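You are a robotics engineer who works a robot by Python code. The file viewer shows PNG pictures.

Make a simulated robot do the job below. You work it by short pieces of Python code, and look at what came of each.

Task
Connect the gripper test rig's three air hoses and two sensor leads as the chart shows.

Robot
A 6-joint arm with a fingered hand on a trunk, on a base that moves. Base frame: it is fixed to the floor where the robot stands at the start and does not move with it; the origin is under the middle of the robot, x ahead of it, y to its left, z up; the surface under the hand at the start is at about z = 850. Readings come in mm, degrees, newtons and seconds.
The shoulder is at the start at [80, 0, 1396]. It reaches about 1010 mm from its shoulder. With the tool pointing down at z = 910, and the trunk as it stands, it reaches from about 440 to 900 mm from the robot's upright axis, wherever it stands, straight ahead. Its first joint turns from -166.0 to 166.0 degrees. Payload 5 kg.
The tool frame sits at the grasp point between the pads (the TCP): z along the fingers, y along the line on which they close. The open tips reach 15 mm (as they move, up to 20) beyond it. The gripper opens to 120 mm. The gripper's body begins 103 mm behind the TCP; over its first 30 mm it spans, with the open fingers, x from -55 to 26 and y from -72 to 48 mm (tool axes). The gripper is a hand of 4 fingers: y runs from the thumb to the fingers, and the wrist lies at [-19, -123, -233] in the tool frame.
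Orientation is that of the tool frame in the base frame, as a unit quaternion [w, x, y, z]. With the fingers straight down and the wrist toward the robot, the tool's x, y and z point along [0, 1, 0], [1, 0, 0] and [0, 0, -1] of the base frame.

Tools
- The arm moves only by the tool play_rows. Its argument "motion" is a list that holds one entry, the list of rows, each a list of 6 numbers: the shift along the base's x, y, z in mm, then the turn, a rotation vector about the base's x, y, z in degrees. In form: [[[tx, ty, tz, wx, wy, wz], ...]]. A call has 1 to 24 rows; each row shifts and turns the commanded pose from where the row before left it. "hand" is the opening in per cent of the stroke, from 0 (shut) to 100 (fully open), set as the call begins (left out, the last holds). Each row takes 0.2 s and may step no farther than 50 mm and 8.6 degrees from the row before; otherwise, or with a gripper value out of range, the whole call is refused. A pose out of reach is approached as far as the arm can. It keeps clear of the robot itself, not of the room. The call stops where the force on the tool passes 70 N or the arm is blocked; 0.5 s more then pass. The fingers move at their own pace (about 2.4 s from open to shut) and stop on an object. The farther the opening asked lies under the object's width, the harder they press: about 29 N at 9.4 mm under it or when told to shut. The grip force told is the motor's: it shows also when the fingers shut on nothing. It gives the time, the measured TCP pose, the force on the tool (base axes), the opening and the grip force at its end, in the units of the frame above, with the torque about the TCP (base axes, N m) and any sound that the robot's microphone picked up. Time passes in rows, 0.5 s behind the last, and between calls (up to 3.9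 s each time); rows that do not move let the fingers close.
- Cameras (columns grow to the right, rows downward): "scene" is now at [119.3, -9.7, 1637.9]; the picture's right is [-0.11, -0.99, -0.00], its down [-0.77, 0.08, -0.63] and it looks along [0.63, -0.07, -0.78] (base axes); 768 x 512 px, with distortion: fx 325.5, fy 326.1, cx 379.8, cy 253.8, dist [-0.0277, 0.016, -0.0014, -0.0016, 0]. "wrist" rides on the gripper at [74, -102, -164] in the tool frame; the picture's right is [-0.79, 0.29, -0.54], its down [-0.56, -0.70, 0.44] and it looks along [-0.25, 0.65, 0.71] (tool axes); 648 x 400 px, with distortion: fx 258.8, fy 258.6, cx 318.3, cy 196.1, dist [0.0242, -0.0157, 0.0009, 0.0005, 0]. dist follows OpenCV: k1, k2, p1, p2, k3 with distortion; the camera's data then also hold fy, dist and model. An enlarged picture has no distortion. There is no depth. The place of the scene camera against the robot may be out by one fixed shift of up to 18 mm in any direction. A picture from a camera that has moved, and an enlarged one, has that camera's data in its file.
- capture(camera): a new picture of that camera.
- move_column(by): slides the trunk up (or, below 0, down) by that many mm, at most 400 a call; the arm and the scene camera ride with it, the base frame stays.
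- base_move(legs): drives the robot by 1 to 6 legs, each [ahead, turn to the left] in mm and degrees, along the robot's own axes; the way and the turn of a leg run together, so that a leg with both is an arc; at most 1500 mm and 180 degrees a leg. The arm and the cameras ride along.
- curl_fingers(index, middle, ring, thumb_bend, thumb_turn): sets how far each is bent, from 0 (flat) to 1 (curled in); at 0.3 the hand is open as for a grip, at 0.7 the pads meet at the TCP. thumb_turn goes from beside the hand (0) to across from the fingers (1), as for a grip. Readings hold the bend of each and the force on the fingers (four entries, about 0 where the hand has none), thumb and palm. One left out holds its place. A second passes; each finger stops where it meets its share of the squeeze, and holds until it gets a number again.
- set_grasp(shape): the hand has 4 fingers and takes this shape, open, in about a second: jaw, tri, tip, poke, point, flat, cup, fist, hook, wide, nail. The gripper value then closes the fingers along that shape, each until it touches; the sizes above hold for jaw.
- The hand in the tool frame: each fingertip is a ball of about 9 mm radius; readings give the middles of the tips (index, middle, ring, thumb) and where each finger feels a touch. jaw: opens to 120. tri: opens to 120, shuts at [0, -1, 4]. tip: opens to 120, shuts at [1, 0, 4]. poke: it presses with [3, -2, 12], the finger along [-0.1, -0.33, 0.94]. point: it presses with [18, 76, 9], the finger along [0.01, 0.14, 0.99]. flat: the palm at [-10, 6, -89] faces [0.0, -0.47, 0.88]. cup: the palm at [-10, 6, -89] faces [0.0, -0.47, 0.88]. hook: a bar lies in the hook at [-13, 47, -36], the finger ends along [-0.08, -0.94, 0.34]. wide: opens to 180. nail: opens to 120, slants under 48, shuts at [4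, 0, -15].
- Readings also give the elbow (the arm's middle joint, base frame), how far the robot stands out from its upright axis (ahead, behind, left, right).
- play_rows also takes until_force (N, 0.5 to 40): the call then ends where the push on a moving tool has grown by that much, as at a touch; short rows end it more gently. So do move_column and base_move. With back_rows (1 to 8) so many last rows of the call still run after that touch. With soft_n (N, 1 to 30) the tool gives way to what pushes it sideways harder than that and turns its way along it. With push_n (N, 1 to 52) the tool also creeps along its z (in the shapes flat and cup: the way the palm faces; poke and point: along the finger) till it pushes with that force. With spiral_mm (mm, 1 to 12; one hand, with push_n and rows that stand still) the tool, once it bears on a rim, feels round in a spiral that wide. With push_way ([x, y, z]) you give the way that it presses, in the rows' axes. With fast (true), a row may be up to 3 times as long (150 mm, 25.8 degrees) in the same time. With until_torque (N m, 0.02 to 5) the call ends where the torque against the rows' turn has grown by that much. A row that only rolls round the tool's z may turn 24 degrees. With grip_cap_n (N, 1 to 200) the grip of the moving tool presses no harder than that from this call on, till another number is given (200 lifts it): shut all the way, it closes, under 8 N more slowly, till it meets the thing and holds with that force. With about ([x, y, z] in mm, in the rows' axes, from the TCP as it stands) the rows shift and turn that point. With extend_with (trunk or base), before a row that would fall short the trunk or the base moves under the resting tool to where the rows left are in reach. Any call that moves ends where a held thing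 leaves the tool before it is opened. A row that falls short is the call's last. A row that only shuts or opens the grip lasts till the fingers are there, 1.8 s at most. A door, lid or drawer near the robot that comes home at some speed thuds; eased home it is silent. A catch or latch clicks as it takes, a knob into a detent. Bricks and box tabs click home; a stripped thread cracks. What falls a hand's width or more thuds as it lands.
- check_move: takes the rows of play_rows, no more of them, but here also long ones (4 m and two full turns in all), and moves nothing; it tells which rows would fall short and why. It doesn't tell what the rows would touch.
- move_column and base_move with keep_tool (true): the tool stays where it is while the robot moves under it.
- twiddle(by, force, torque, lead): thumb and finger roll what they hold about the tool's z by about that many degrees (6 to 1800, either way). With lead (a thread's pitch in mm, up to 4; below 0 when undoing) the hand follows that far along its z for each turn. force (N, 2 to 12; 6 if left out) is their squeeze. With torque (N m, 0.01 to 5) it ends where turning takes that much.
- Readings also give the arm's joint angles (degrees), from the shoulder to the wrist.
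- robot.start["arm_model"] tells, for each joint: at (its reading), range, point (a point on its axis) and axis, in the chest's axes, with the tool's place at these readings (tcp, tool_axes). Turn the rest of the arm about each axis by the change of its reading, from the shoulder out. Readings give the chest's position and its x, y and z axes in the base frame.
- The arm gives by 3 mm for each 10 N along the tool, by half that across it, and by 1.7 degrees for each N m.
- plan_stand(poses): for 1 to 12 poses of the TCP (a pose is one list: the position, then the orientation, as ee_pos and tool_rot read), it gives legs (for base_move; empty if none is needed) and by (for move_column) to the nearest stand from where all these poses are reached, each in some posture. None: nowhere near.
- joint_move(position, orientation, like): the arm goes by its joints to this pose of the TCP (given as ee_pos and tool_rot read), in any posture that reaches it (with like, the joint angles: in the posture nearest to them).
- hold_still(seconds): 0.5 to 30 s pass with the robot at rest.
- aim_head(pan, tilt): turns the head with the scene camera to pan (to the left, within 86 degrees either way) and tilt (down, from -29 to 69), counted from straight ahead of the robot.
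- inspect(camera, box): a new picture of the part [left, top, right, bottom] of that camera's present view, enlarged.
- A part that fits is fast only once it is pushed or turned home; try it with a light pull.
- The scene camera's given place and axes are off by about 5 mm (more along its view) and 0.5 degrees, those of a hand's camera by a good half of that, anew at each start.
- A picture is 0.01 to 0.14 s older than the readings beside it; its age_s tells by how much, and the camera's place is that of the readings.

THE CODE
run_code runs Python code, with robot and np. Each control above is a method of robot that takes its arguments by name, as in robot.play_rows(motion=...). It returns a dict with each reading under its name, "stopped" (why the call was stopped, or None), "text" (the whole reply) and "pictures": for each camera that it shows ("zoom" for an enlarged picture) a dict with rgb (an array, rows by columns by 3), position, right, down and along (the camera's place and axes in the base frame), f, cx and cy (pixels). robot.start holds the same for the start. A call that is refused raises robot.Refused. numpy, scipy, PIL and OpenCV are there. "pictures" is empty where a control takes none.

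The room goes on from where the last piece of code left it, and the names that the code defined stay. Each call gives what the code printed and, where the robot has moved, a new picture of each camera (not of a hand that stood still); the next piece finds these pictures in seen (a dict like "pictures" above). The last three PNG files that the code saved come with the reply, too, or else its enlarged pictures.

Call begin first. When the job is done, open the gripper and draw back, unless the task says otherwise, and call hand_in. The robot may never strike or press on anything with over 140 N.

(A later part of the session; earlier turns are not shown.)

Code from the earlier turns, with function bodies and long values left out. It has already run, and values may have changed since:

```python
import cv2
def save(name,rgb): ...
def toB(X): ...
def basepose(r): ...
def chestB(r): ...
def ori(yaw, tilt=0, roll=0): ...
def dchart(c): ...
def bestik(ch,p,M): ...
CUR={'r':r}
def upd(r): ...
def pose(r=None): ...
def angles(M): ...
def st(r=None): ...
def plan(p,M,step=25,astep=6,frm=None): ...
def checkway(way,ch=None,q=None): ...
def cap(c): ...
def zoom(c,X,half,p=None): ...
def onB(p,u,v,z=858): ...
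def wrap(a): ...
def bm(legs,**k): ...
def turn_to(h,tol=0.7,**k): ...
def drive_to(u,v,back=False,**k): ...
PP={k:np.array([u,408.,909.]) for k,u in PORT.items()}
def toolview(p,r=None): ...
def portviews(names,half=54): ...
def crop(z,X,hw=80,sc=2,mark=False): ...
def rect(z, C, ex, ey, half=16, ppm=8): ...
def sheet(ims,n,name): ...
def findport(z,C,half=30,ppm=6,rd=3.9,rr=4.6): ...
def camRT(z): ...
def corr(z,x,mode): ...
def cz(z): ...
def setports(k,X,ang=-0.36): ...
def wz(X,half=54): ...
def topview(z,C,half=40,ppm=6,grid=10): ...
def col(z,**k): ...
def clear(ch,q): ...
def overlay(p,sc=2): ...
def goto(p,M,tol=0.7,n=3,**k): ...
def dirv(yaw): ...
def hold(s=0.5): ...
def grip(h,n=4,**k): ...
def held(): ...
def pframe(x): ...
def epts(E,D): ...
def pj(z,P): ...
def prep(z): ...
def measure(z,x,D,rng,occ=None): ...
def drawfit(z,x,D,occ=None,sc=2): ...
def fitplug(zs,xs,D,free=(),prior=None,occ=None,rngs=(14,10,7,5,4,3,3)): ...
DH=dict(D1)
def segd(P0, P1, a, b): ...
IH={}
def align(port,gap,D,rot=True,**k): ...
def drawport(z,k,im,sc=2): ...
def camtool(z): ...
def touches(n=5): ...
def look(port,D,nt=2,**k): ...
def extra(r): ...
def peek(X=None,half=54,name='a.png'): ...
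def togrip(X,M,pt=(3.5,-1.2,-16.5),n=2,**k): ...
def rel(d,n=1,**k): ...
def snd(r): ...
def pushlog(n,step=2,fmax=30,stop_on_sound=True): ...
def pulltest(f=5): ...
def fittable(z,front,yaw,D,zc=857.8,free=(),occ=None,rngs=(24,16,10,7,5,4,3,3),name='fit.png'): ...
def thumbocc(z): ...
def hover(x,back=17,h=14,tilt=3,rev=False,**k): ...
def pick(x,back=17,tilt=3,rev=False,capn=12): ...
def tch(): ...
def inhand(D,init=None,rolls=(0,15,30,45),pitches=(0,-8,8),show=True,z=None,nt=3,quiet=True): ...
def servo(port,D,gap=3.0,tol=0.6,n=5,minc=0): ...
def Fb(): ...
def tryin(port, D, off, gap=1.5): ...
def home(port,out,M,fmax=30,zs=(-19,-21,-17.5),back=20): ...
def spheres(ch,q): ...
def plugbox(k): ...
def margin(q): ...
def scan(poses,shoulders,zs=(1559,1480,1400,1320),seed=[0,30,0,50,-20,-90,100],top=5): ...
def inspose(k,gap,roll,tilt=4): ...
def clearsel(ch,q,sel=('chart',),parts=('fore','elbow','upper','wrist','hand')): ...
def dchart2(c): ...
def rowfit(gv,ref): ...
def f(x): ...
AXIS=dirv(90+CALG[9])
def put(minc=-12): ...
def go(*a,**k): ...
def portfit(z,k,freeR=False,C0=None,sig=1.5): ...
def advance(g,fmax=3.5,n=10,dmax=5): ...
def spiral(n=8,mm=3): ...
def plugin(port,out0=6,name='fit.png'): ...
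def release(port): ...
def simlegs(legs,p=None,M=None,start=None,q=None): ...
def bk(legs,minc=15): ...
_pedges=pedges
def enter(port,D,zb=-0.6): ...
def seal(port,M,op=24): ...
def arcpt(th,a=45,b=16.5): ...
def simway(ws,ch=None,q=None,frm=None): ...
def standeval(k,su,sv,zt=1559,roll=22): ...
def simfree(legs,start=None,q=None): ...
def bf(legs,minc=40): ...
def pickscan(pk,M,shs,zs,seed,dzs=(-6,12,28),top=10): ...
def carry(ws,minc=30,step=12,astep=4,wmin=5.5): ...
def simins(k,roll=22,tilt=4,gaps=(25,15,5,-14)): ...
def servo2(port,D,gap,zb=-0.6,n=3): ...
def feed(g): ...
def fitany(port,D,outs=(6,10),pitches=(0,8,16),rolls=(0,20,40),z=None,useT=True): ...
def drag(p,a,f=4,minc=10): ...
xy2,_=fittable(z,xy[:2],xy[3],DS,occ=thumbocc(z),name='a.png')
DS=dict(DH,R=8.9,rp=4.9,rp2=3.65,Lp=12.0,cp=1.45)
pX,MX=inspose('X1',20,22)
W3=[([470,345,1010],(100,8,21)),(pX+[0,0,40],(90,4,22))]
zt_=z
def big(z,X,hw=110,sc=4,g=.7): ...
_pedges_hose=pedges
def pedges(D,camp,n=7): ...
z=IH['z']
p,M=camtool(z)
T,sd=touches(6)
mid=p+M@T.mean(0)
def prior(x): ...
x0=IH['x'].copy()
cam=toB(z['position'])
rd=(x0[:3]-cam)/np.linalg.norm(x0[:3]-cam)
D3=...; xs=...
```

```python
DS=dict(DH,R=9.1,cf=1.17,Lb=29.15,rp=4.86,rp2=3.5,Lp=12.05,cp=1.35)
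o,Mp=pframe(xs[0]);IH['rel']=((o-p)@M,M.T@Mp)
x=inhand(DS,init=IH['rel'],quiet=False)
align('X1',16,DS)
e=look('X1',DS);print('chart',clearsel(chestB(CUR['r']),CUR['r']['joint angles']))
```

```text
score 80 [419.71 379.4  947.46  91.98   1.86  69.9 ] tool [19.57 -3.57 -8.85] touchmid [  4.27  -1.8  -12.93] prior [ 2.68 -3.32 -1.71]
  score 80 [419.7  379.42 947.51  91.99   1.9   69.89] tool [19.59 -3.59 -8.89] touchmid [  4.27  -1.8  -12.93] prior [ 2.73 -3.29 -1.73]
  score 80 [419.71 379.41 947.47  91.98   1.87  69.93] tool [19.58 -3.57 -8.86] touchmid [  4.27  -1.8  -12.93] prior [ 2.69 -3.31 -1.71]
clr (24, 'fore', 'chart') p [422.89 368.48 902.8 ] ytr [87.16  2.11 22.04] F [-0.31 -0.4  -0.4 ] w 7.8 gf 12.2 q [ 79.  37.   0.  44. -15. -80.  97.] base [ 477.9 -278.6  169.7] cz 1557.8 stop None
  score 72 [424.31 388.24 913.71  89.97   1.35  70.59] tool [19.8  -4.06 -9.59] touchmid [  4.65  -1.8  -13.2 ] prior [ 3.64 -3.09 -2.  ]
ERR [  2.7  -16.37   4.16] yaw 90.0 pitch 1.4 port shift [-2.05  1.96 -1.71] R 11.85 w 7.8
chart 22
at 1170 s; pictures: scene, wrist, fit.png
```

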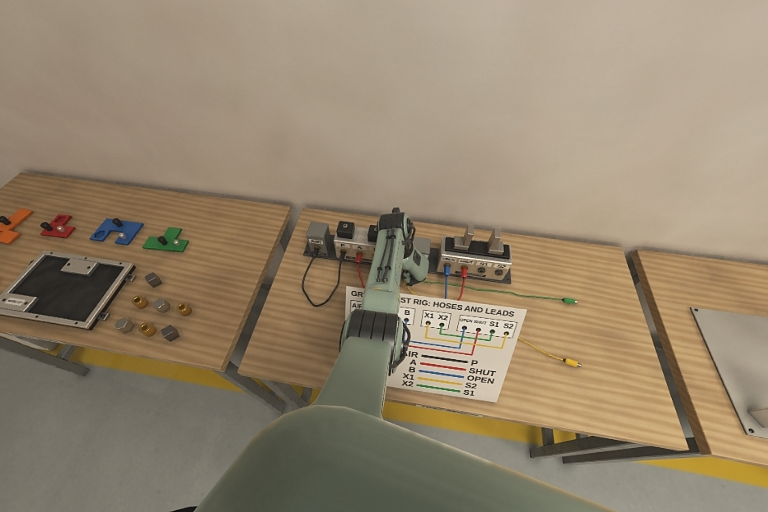

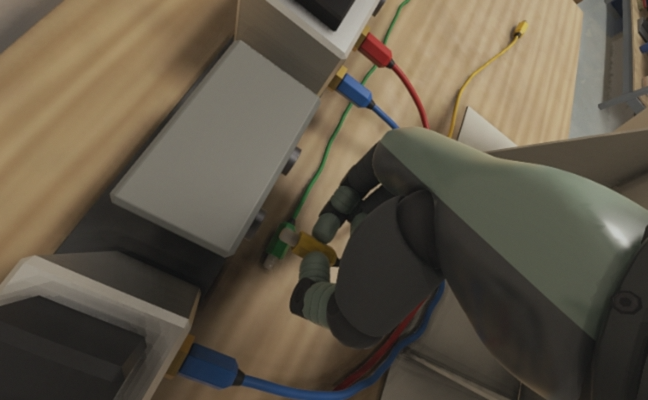

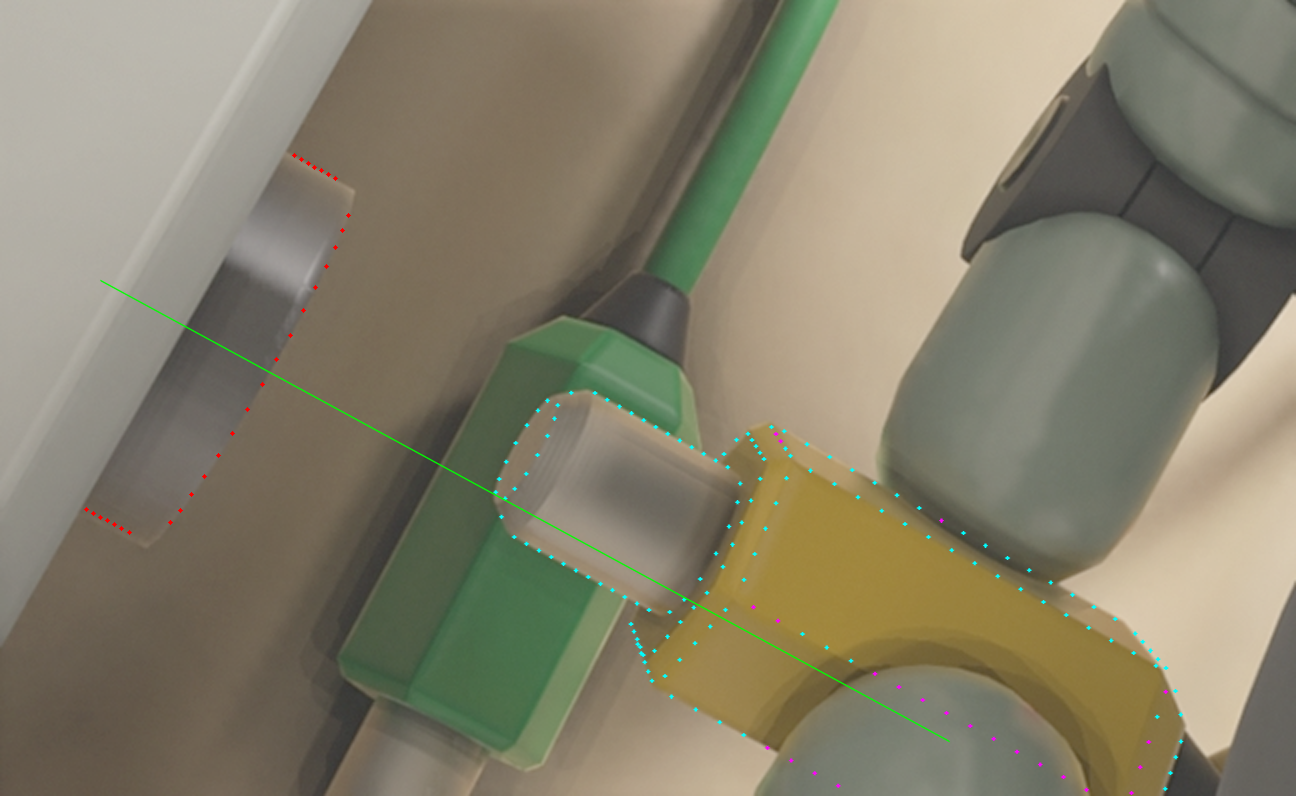

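```python
PP['X1']=np.array([421.7,416.4,910.4])
e=servo2('X1',DS,9,zb=-0.3,n=4)
```

```text
score 77 [424.2  387.99 913.79  89.93   1.32  70.5 ] tool [19.8  -4.06 -9.58] touchmid [  4.4   -2.15 -12.65] prior [ 2.75 -2.53 -1.97]
ERR [  2.68 -16.71   4.19] yaw 89.9 pitch 1.3 port shift [-0.13  0.34 -0.52] R 11.85 w 7.8
  score 76 [421.71 394.08 910.22  90.09   1.6   70.4 ] tool [19.82 -4.14 -9.68] touchmid [  4.72  -2.1  -13.1 ] prior [ 2.92 -2.95 -2.18]
ERR [ 0.91 -9.6  -1.89] yaw 90.1 pitch 1.6 port shift [-0.91 -0.68  2.04] R 11.85 w 7.8
  score 71 [421.29 394.62 911.76  90.26   1.64  70.17] tool [19.8  -4.21 -9.67] touchmid [  5.07  -1.85 -13.2 ] prior [ 3.68 -3.06 -2.27]
ERR [-0.47 -9.75 -0.54] yaw 90.3 pitch 1.6 port shift [0.03 0.01 2.25] R 11.85 w 7.8
chart clearance 28 J4 39.3
at 1175 s; pictures: scene, wrist, fit.png
```

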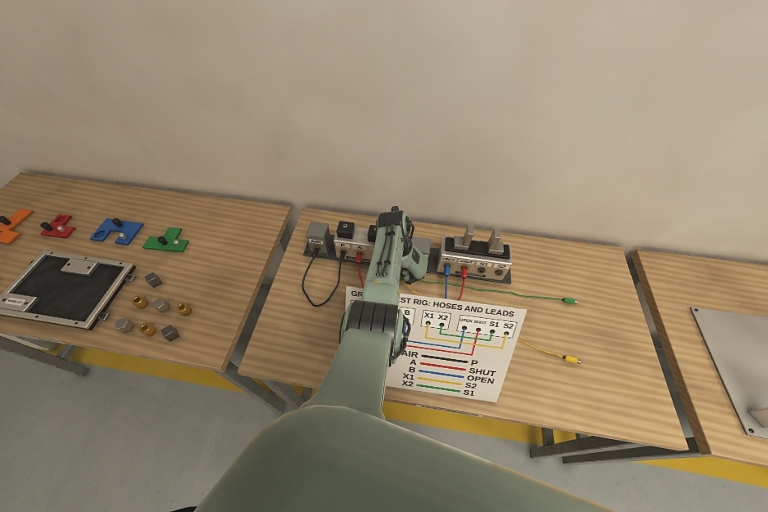

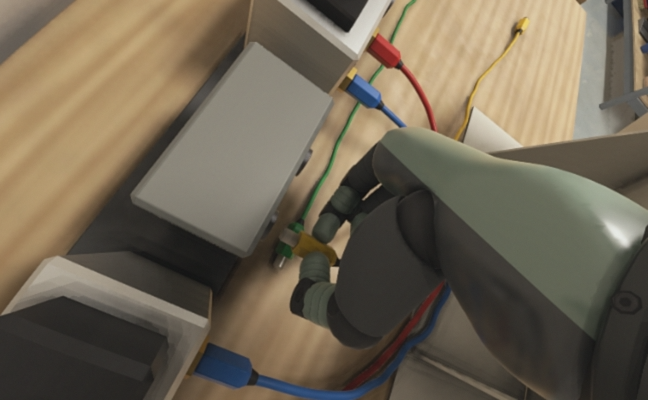

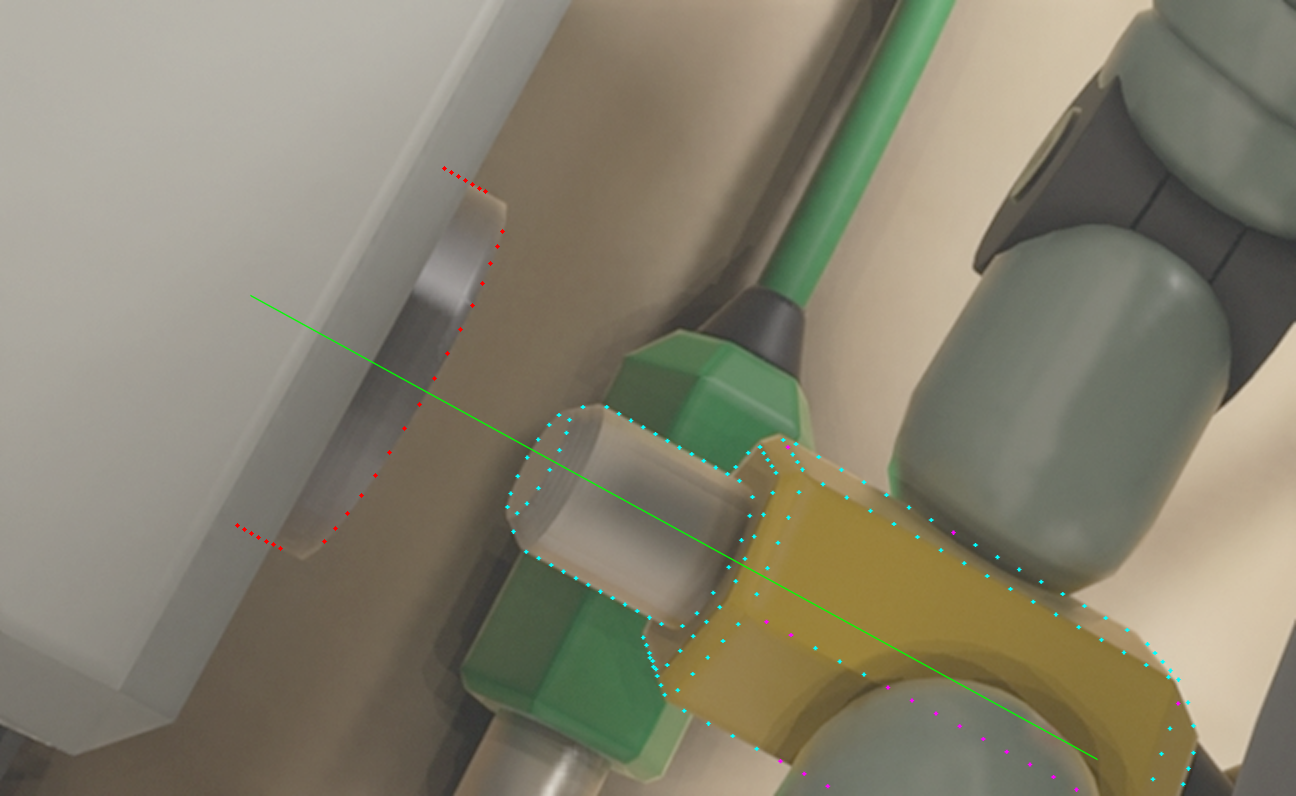

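```python
def creep(g,fmax=4,dmax=6,n=12):
    p0=pose()[0].copy()
    if g>4: rel(AXIS*(g-3),3)
    for i in range(n):
        r=rel(AXIS*1.2,2);r=hold();d=pose()[0]-p0;F=Fb();print('  depth %.1f'%(d@AXIS-g),'lat',d[[0,2]],'F',F,snd(r))
        if F[1]<-fmax or d@AXIS-g>dmax: break
    return d@AXIS-g
rel([0.3,0,-1.3],2)
dp=creep(9.5);tch();peek(PP['X1']-AXIS*15)
```

```text
depth -5.1 lat [ 0.43 -0.4 ] F [-1.33 -0.76  1.1 ] []
  depth -2.3 lat [0.2 0. ] F [ 0.31  0.4  -0.5 ] []
  depth -1.4 lat [-0.59 -1.3 ] F [ 0.48 -0.24 -0.3 ] []
  depth -0.3 lat [ 2.03 -1.  ] F [ 0.6 -1.6 -0.6] []
  depth -0.6 lat [ 2.22 -0.6 ] F [ 0.44 -2.93 -0.3 ] []
  depth -0.2 lat [ 2.39 -0.9 ] F [ 0.09 -2.98 -0.7 ] []
  depth 1.6 lat [ 1.59 -2.3 ] F [ 0.18 -2.63 -0.1 ] []
  depth 3.5 lat [ 0.02 -0.5 ] F [ 2.38 -3.63 -0.5 ] []
  depth 4.9 lat [ 0.32 -1.5 ] F [ 1.86 -5.01 -0.3 ] []
   w 7.5 [10.2, 0.0, 0.0, 0.1, 10.4, 0.0] [[5.3, 6.2, -12.3], None, None, [1.7, -10.5, -12.6]]
at 1187 s; pictures: scene, wrist, a.png
```

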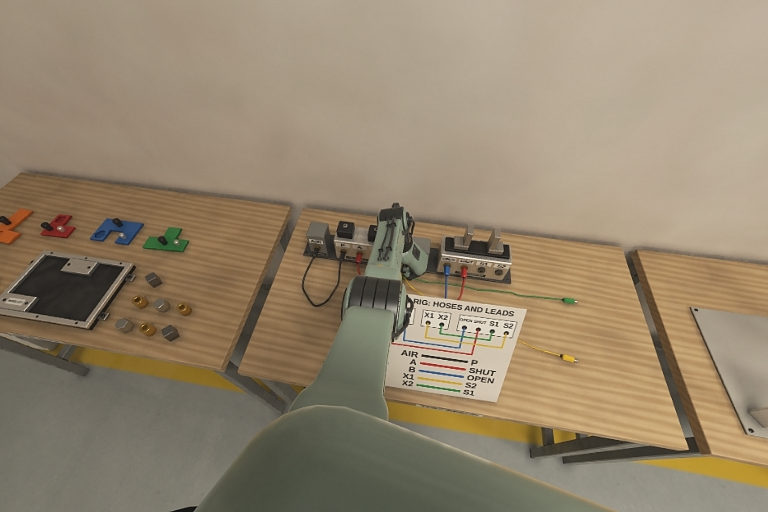

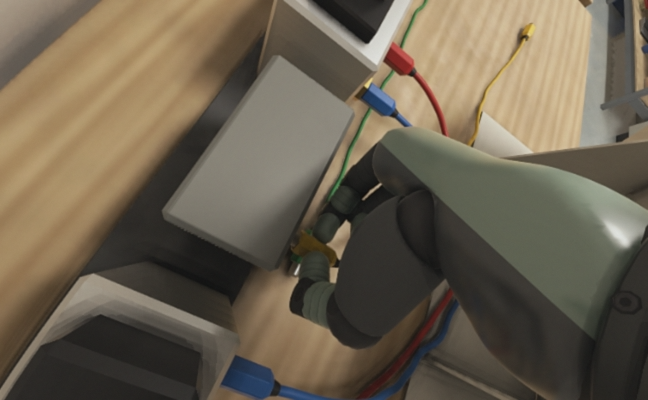

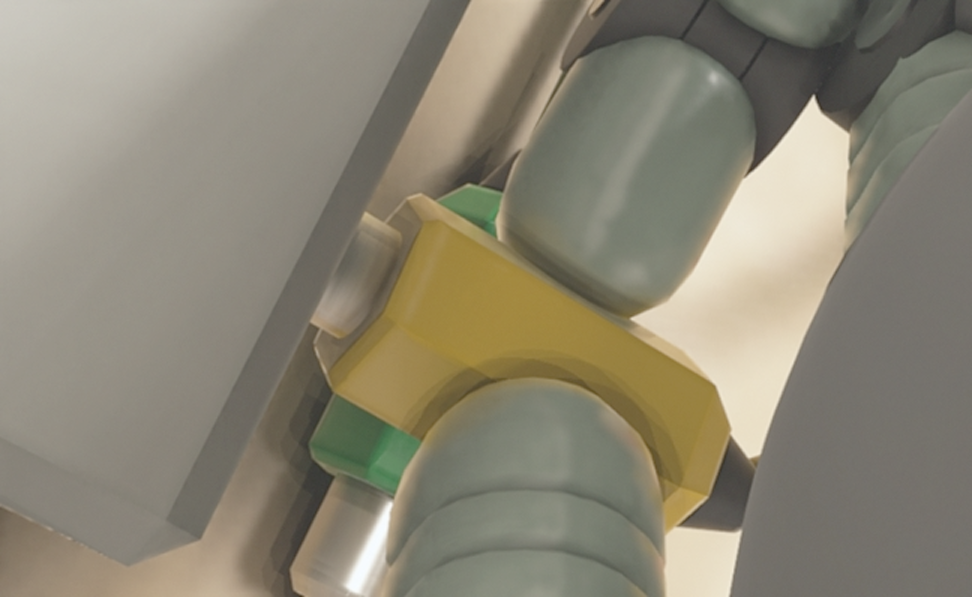

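```python
x=fitany('X1',DS,outs=(7,10),pitches=(0,5),rolls=(10,30,50))
r=pushlog(4,1.5,8.0)
x=fitany('X1',DS,outs=(4,7),pitches=(0,5),rolls=(10,30,50));st()
```

```text
score 61 [421.77 409.7  909.24  88.63   2.88  11.25] face-port [ 0.07 -6.7  -1.16] tip-port [ 0.36  5.34 -0.55] tool [ 19.81  -4.06 -10.42]
score 61 [421.76 409.72 909.28  88.63   2.94  71.26] face-port [ 0.06 -6.68 -1.12] tip-port [ 0.35  5.35 -0.5 ] tool [ 19.82  -4.09 -10.45]
score 60 [421.77 409.71 909.28  88.65   2.95  11.24] face-port [ 0.07 -6.69 -1.12] tip-port [ 0.35  5.34 -0.5 ] tool [ 19.81  -4.08 -10.45]
0 [419.52 391.45 897.4 ] F [ 0.69 -4.58 -1.  ] w 7.5 touch [[5.3, 6.7, -12.4], None, None, [3.1, -9.9, -11.7]] [] None
1 [420.33 390.83 897.4 ] F [ 1.85 -8.48 -0.4 ] w 7.6 touch [[5.1, 6.2, -12.2], None, None, [2.4, -8.7, -11.7]] [] None
score 57 [421.47 411.43 909.91  89.61   3.15  11.79] face-port [-0.23 -4.97 -0.49] tip-port [-0.15  7.06  0.18] tool [ 19.14  -4.36 -10.48]
score 45 [421.49 411.57 910.28  89.3    3.38  70.45] face-port [-0.21 -4.83 -0.12] tip-port [-0.06  7.2   0.59] tool [ 19.29  -4.49 -10.81]
score 44 [421.92 411.31 907.3   88.43  -2.79  70.49] face-port [ 0.22 -5.09 -3.1 ] tip-port [ 0.55  6.94 -3.68] tool [18.95 -2.96 -8.23]
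p [420.35 391.11 897.6 ] ytr [87.16  2.11 22.04] F [ 1.46 -7.89  0.4 ] w 7.6 gf 12.0 q [ 78.  47.   0.  24. -16. -71. 100.] base [ 478.  -278.6  169.7] cz 1557.7 stop None
at 1192 s; pictures: scene, wrist, fit.png
```

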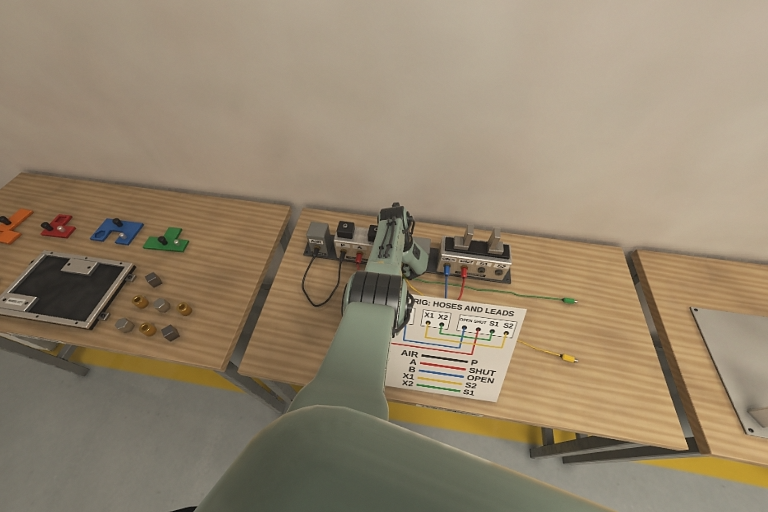

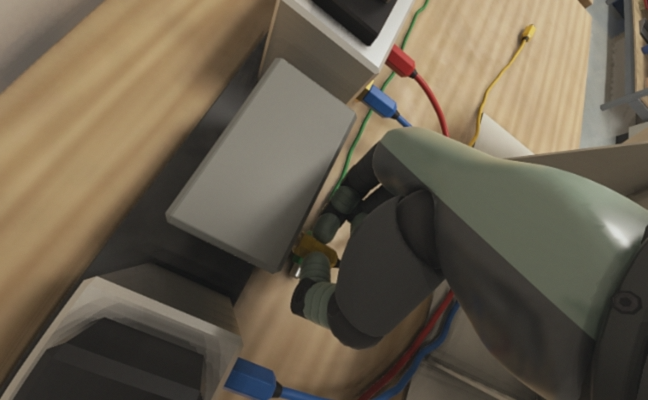

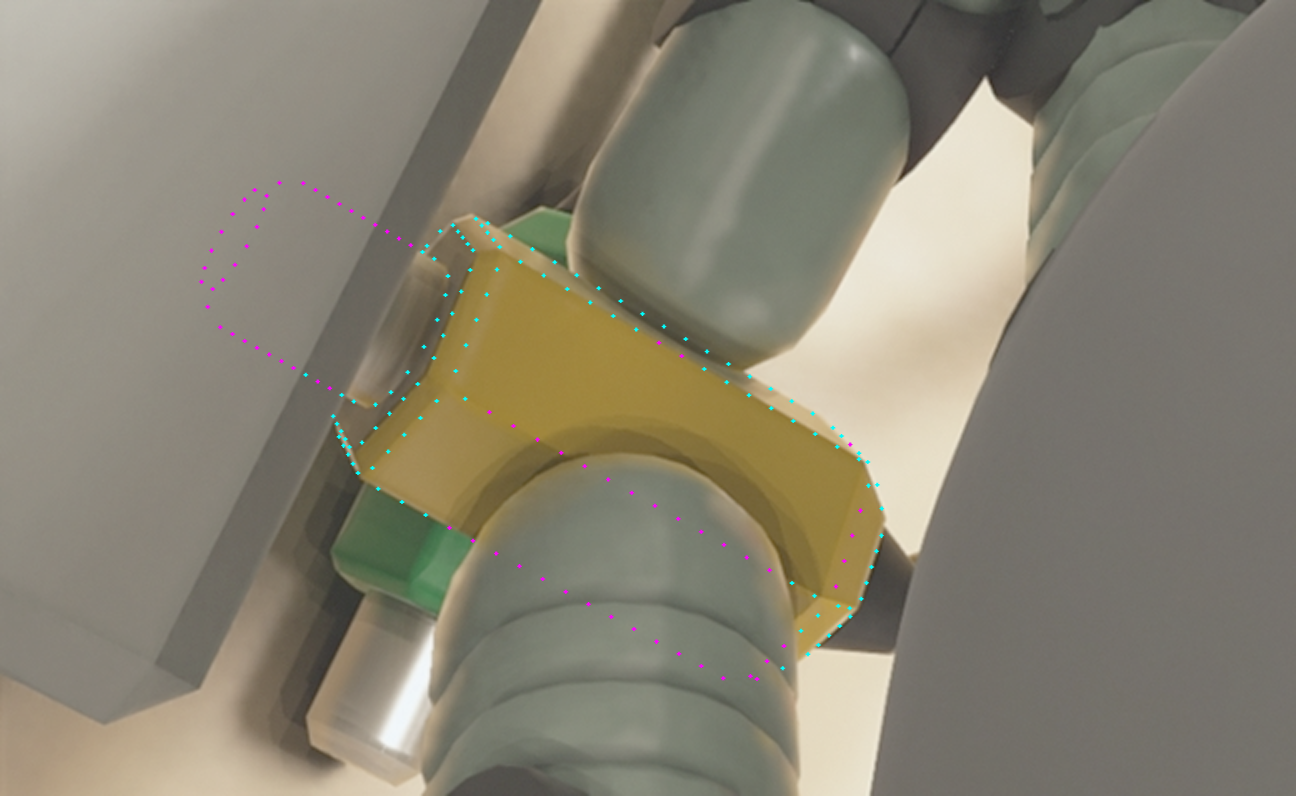

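```python
while Fb()[1]<-4.5: rel(-AXIS*1.5,2)
col(1542,keep_tool=True)
r=grip(0,5,grip_cap_n=200);tch()
def pushhome(out,fmax=28):
    p0=pose()[0].copy();s=[]
    for i in range(18):
        r=rel(AXIS*2,2);F=Fb();s=snd(r);adv=(pose()[0]-p0)@AXIS
        print(i,'adv %.1f'%adv,'F',F,'gf',r['finger_force'],'w',r['grip_width'],s,r['stopped'])
        if s or r['stopped'] or -F[1]>fmax or adv>out+5: break
    if s: pushlog(1,2,fmax)
    return s
if r['finger_force']>18: s=pushhome(5)
peek(PP['X1']-AXIS*15)
```

```text
p [419.14 390.98 898.2 ] ytr [87.12  1.9  21.87] F [ 1.49 -2.15 -0.2 ] w 7.6 gf 11.6 q [ 78.  44.   0.  33. -16. -77.  98.] base [ 478.  -278.6  169.7] cz 1543.2 stop None
w 6.1 gf 29.2 ff [26.9, 0.0, 0.0, 0.0, 28.5, 0.0] tips [[4.2, 11.1, -15.0], [-10.7, -2.8, -69.3], [4.0, -16.4, -16.2]] F [ 1.32 -3.63  0.9 ] None
   w 6.1 [26.9, 0.0, 0.0, 0.0, 28.5, 0.0] [[3.4, 5.1, -9.8], None, None, [1.7, -9.2, -10.3]]
0 adv 0.2 F [ 0.89 -5.87  2.2 ] gf 28.6 w 6.0 [] None
1 adv 1.2 F [  0.82 -10.05   2.7 ] gf 28.8 w 6.2 [] None
2 adv 3.4 F [  1.6  -12.15   2.6 ] gf 29.3 w 6.1 [] None
3 adv 3.9 F [  2.05 -14.95   2.3 ] gf 29.3 w 6.1 [] None
4 adv 7.5 F [  2.3  -12.34   3.1 ] gf 28.8 w 5.9 ['heard: snap'] None
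0 [421.2 399.7 898. ] F [  2.52 -14.41   5.4 ] w 5.8 touch [[3.2, 5.4, -9.9], None, None, [-0.7, -9.2, -9.5]] [] None
at 1199 s; pictures: scene, wrist, a.png
```

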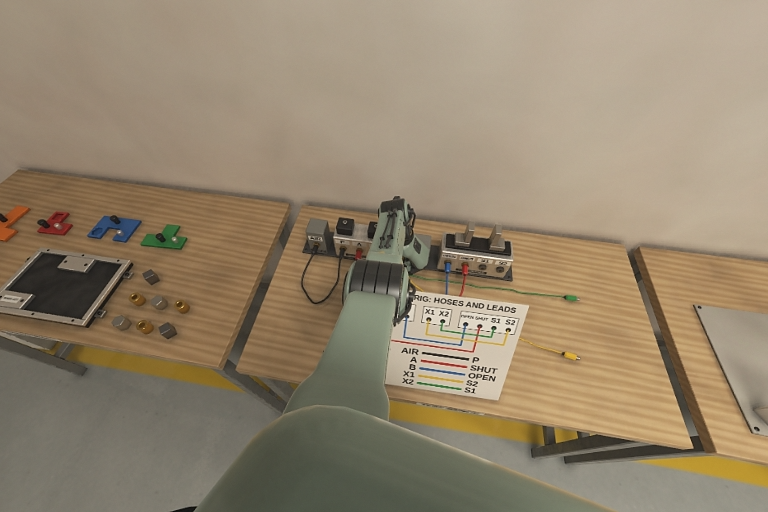

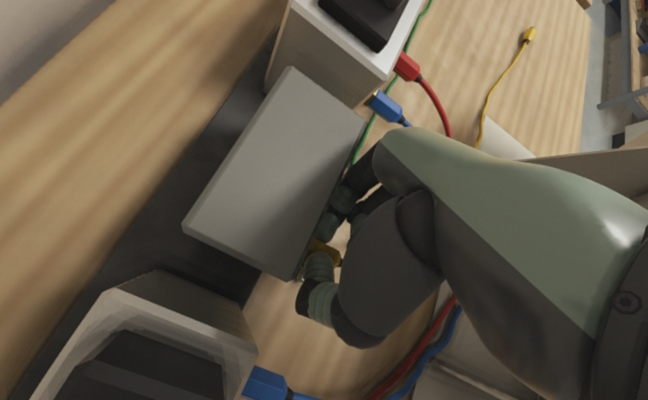

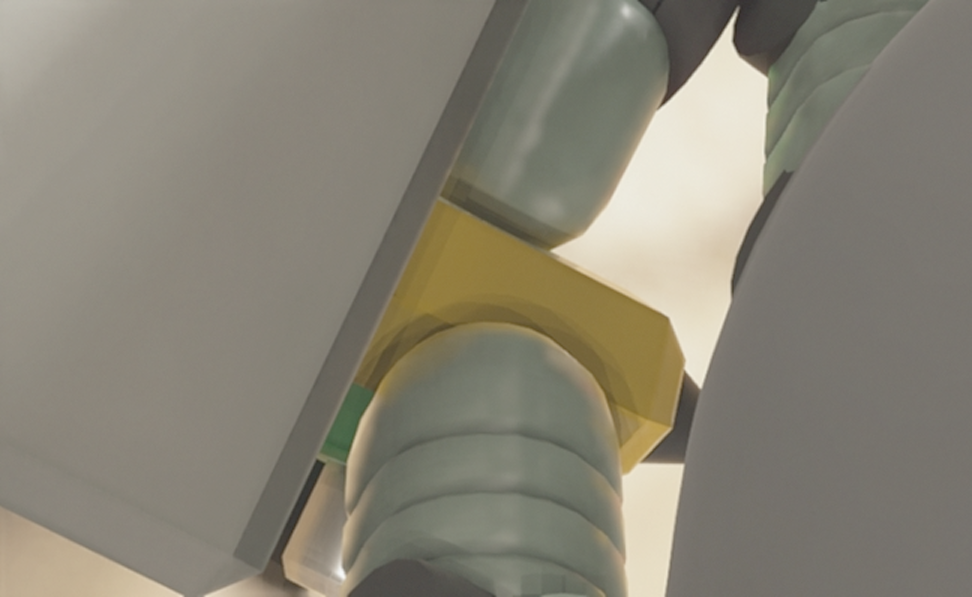

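```python
pulltest(4.5)
release('X1');col(1559,keep_tool=True)
go(p=[425,335,1030],M=ori(100,10,20),minc=15)
peek(PP['X1']-AXIS*15,54,'a.png')
go(p=[520,330,1150],M=ori(150,10,5),minc=20)
go(p=[600,360,1180],M=ori(185,0,0),minc=20)
w2=cap('wrist');save('c.png',cv2.resize(w2['rgb'],None,fx=2,fy=2,interpolation=cv2.INTER_CUBIC))
```

```text
pull [421.14 399.78 898.4 ] [  3.88 -10.96   3.8 ] [] None
  pull [419.35 398.48 898.4 ] [ 4.32 -2.2   0.6 ] [] None
  pull [419.26 398.13 898.7 ] [4.12 0.15 0.5 ] [] None
  pull [420.71 397.68 899.4 ] [3.42 1.4  0.7 ] [] None
  pull [420.46 397.06 899.2 ] [1.73 4.7  1.1 ] [] None
w 32.0 gf 0.1 ff [0.0, 0.0, 0.1, 0.0, 0.1, 0.0] tips [[2.4, 25.3, -14.8], [-11.7, -3.9, -56.2], [2.7, -26.4, -17.6]] F [-0.15 -0.13  0.3 ] None
clr (19, 'tip', 'sens') p [425.45 379.37 952.4 ] ytr [86.94  1.76 21.91] F [ 1.05 -0.14 -0.1 ] w 32.0 gf 0.1 q [ 79.  37.   0.  55. -15. -91.  94.] base [ 478.  -278.6  169.7] cz 1541.5 stop None
p [425.34 378.74 952.3 ] ytr [87.09  1.74 21.82] F [ 0.28 -0.02 -1.3 ] w 32.0 gf 0.0 q [ 79.  38.   0.  51. -15. -88.  95.] base [ 478.  -278.6  169.7] cz 1558.1 stop None
clr (47, 'finger', 'sens') p [ 424.85  335.11 1032.  ] ytr [100.03  10.2   20.31] F [-0.08 -0.07  0.2 ] w 32.0 gf 0.1 q [ 79.  24.   0.  86. -16. -99.  81.] base [ 478.  -278.6  169.7] cz 1558.1 stop None
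clr (84, 'fore', 'chart') p [ 518.59  331.72 1150.1 ] ytr [150.04   9.97   5.02] F [ 0.91 -0.13 -0.2 ] w 32.0 gf 0.0 q [ 93.  24.   0. 105.  -1. -96.  20.] base [ 478.  -278.6  169.7] cz 1558.1 stop None
clr (114, 'finger', 'chart') p [ 602.    357.29 1177.7 ] ytr [-175.16   -0.11   -0.04] F [-0.92 -0.01 -0.5 ] w 32.0 gf 0.0 q [104.  33.   0.  93.  17. -93. -23.] base [ 478.  -278.6  169.7] cz 1558.1 stop None
at 1214 s; pictures: scene, wrist, a.png, c.png
```

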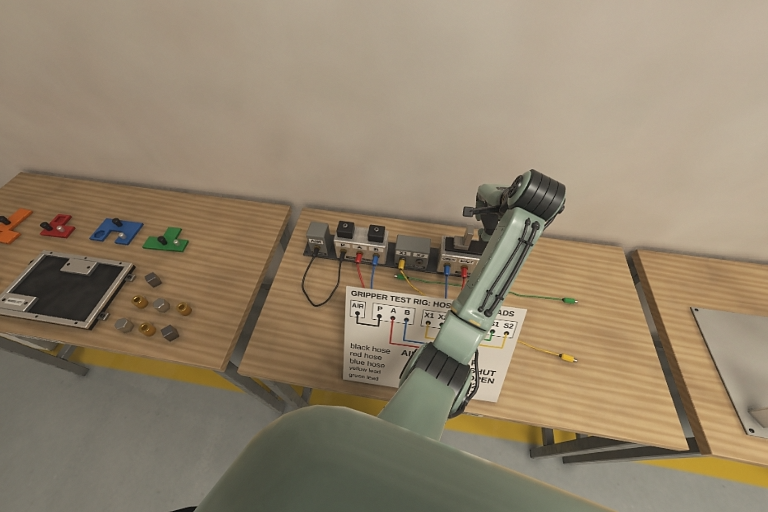

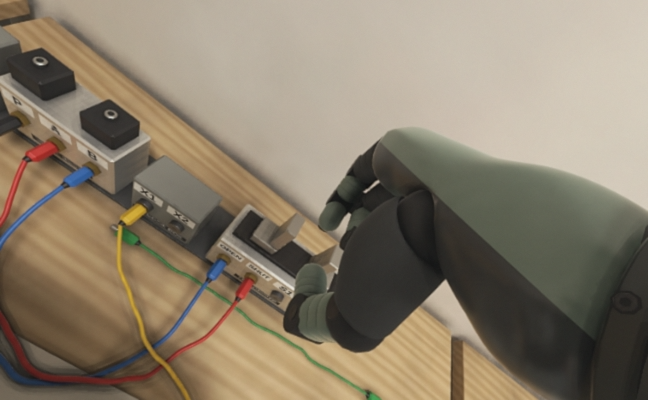

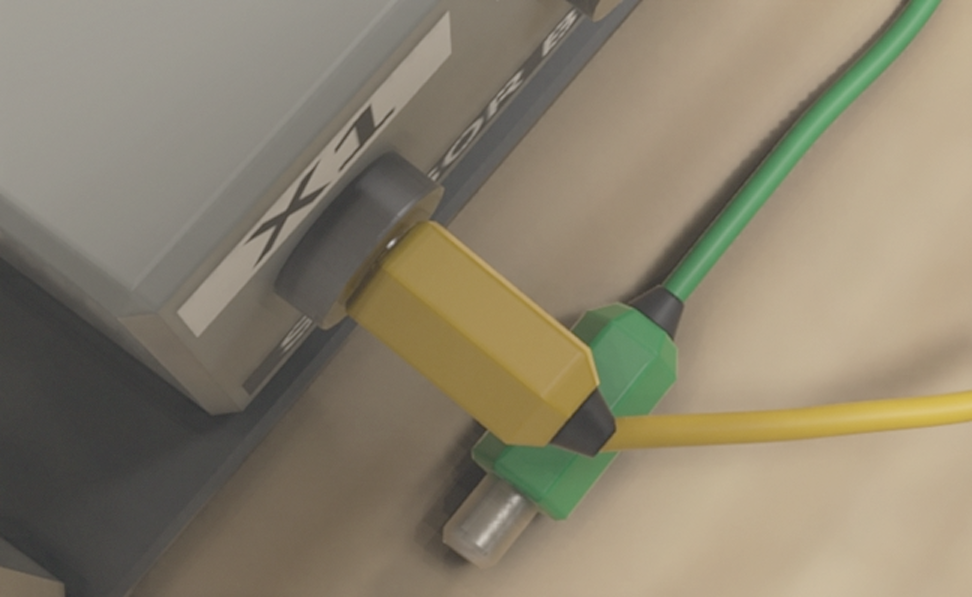

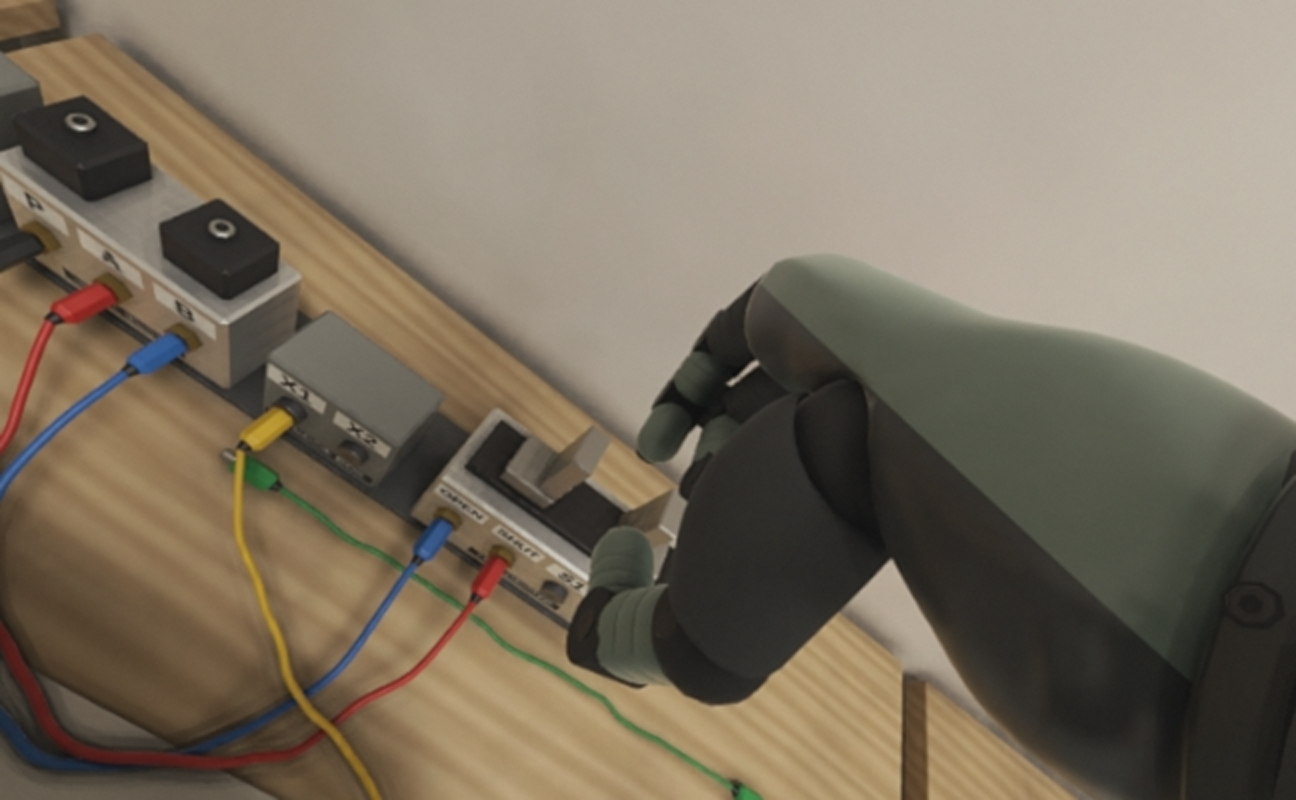

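```python
go(p=[480,335,1250],M=ori(175,25,0),minc=20)
bk([[0,10]])
u,v,h=basepose(CUR['r'])
bf([[-(925-u),0]])
bk([[0,-57]])
upd(robot.aim_head(pan=-25,tilt=52))
go(p=[1000,375,1050],M=ori(180,10,0),minc=30)
go(p=[1010,382,900],M=ori(180,5,0),minc=30)
z=wz(np.array([972,382,858.]),54)
xg,_=fittable(z,(986,382),0,DS,occ=thumbocc(z))
```

```text
clr (142, 'finger', 'chart') p [ 478.36  335.17 1249.3 ] ytr [175.09  24.97  -0.3 ] F [-0.35  0.09  0.3 ] w 32.0 gf 0.0 q [ 101.   31.    0.  107.   30. -102.    8.] base [ 478.  -278.6  169.7] cz 1558.1 stop None
{'end': array([ 478., -279.,  180.]), 'clear': (154, 'fore', 'chart'), 'ikerr': 0.0, 'leg': 513, 'margin': 14, 'q': array([ 111.,   32.,    0.,  104.,   30., -100.,    7.])}
p [ 477.28  333.83 1249.5 ] ytr [175.39  25.49  -0.4 ] F [ 0.66  0.31 -0.4 ] w 32.0 gf 0.0 q [ 111.   32.    0.  104.   31. -100.    8.] base [ 482.3 -283.3  179.5] cz 1558.1 stop None
{'end': array([ 925., -287.,  180.]), 'clear': (161, 'fore', 'chart'), 'leg': 368, 'tcp': array([ 923.,  327., 1251.])}
p [ 919.77  330.59 1249.9 ] ytr [175.03  25.39  -0.36] F [-0.22  1.01  0.4 ] w 32.0 gf 0.0 q [ 111.   32.    0.  104.   30. -100.    8.] base [ 919.9 -282.3  179.4] cz 1558.6 stop None
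{'end': array([ 920., -282.,  122.]), 'clear': (243, 'elbow', 'chart'), 'ikerr': 0.0, 'leg': 367, 'margin': 9, 'q': array([  52.,   24.,    0.,  119.,   30., -106.,   12.])}
p [ 913.26  328.61 1248.4 ] ytr [175.77  25.46  -0.37] F [ 0.06 -1.28 -0.3 ] w 32.0 gf 0.1 q [  52.   24.    0.  119.   31. -106.   12.] base [ 919.9 -283.6  123.1] cz 1556.4 stop None
clr (192, 'wrist', 'nbR') p [ 999.47  374.05 1048.2 ] ytr [-179.92   10.27    0.05] F [-0.24 -0.48 -0.2 ] w 32.0 gf 0.1 q [ 54.  20.   0.  92.  21. -79. -16.] base [ 919.9 -283.6  123.1] cz 1557.8 stop None
clr (86, 'tip', 'table') p [1007.36  382.95  900.6 ] ytr [-179.94    5.07    0.19] F [ 0.47 -0.39  0.  ] w 32.0 gf 0.0 q [ 53.  19.   0.  69.  19. -55. -24.] base [ 919.9 -283.6  123.1] cz 1557.8 stop None
table fit [984.3  380.78 857.76  -0.71   0.09   0.75] score 73
at 1235 s; pictures: scene, wrist, fit.png
```

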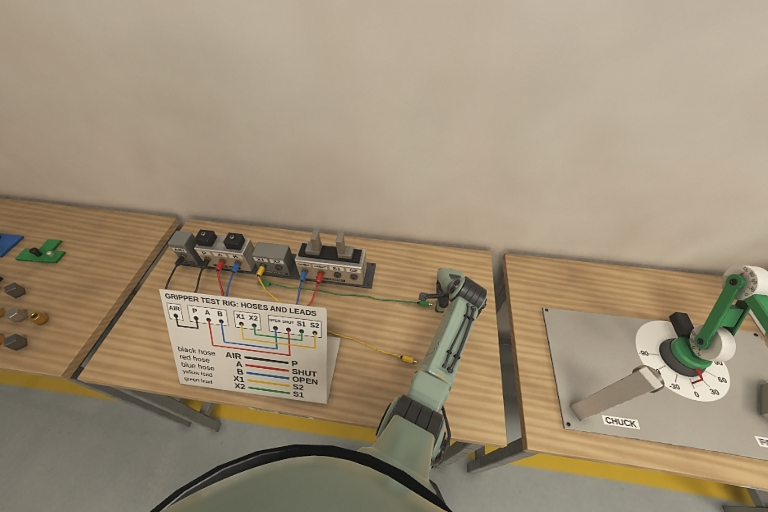

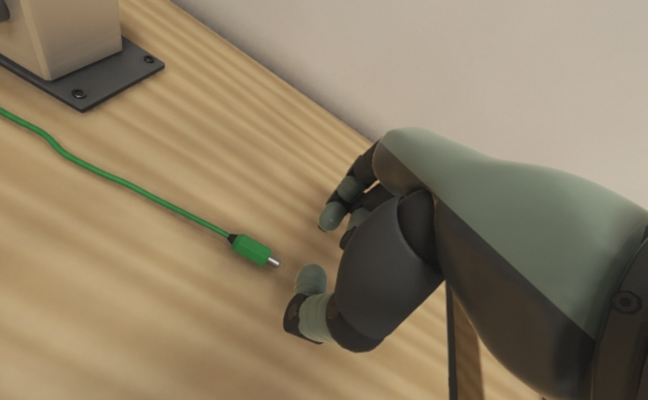

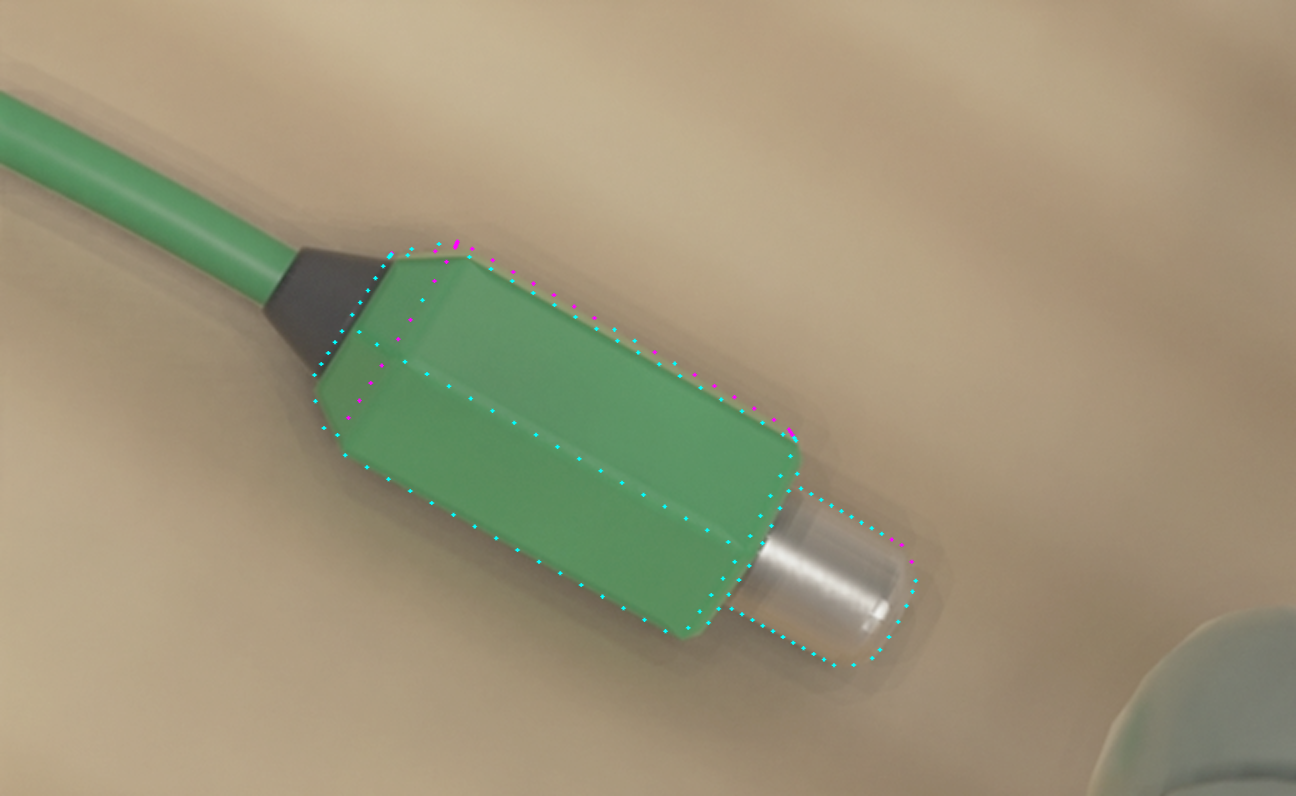

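```python
pick(xg,back=15,tilt=4,rev=True,capn=12)
drag([1070,378,864],(180,4,0))
drag([1165,372,872],(180,0,0))
W=[([1180,370,960],(180,-14,0)),([1190,370,1070],(180,-22,0)),([1190,370,1180],(180,-35,0)),([1195,370,1290],(180,-50,0))]
simway(W)
```

```text
pinch err [-1.28 -0.4   0.12]
p [971.37 382.01 850.1 ] ytr [179.59   4.2    0.25] F [ 0.17 -0.65 -0.1 ] w 32.0 gf 0.1 q [ 48.  19.   0.  60.  17. -45. -22.] base [ 919.9 -283.6  123.1] cz 1556.6 stop None
clr (22, 'tip', 'table') p [972.41 382.79 844.2 ] ytr [179.58   4.13   0.1 ] F [ 0.7  -0.19  0.7 ] w 31.3 gf 0.0 q [ 48.  19.   0.  58.  18. -44. -22.] base [ 919.9 -283.6  123.1] cz 1556.6 stop stopped in row 7: the force on the tool changed by as much as was asked; the commanded pose now lies on the row's line, as far along as the tool got
[1.5, 0.0, 0.0, 0.0, 0.1, 0.1] [[8.8, 20.2, -5.1], None, None, None]
w 13.4 gf 5.3 ff [5.7, 0.1, 0.0, 0.0, 5.2, 0.0] tips [[5.4, 13.8, -15.3], [-12.6, -4.0, -66.8], [2.2, -18.0, -17.7]] F [-0.74  0.55  3.6 ] None
w 12.1 gf 11.9 ff [10.8, 0.0, 0.1, 0.0, 10.2, 0.0] tips [[5.7, 13.3, -15.4], [-11.8, -3.1, -67.9], [2.2, -18.0, -17.7]] F [-0.85 -1.01  3.1 ] None
[[5.0, 7.2, -13.5], None, None, [3.6, -10.8, -14.9]]
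p [972.08 381.04 842.4 ] ytr [179.58   4.13   0.1 ] F [-0.85 -1.01  3.1 ] w 12.1 gf 11.9 q [ 48.  19.   0.  58.  18. -44. -23.] base [ 919.9 -283.6  123.1] cz 1556.8 stop None
clr (33, 'tip', 'table') p [972.34 381.66 858.  ] ytr [179.58   4.13   0.1 ] F [0.88 0.51 0.1 ] w 10.8 gf 12.1 q [ 48.  18.   0.  62.  17. -47. -21.] base [ 919.9 -283.6  123.1] cz 1556.8 stop None
[9.0, 0.0, 0.0, 0.0, 8.1, 0.0] [[4.7, 7.1, -13.7], None, None, [3.0, -11.0, -13.1]]
clr (45, 'tip', 'table') p [1069.22  378.63  863.8 ] ytr [179.59   4.2    0.25] F [-0.56  0.04 -0.3 ] w 10.7 gf 11.9 q [ 59.  24.   0.  55.  24. -48. -35.] base [ 919.9 -283.6  123.1] cz 1557.2 stop None
   w 10.7 [9.5, 0.0, 0.0, 0.0, 8.5, 0.0] [[5.3, 7.0, -12.5], None, None, [3.4, -10.2, -13.6]]
clr (51, 'tip', 'table') p [1165.11  372.33  871.8 ] ytr [-179.76   -0.19    0.17] F [ 0.43 -0.95  0.4 ] w 10.8 gf 12.2 q [ 66.  30.   0.  46.  27. -47. -47.] base [ 919.9 -283.6  123.1] cz 1557.2 stop None
   w 10.8 [9.6, 0.1, 0.0, 0.0, 8.7, 0.0] [[5.4, 7.3, -14.2], None, None, [3.0, -10.2, -14.3]]
[1180, 370, 960] (180, -14, 0) (80, 'tip', 'table') 0.0 9 [ 63.  23.   0.  73.   9. -57. -37.] hose 287
[1190, 370, 1070] (180, -22, 0) (109, 'finger', 'nbR') 0.0 4 [ 61.  23.   0.  89.   1. -70. -35.] hose 346
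[1190, 370, 1180] (180, -35, 0) (112, 'finger', 'nbR') 0.0 3 [ 56.  26.   0. 102. -11. -79. -38.] hose 422
[1195, 370, 1290] (180, -50, 0) (125, 'finger', 'nbR') 0.0 3 [ 51.  30.   0. 109. -23. -83. -46.] hose 512
at 1256 s; pictures: scene, wrist
```

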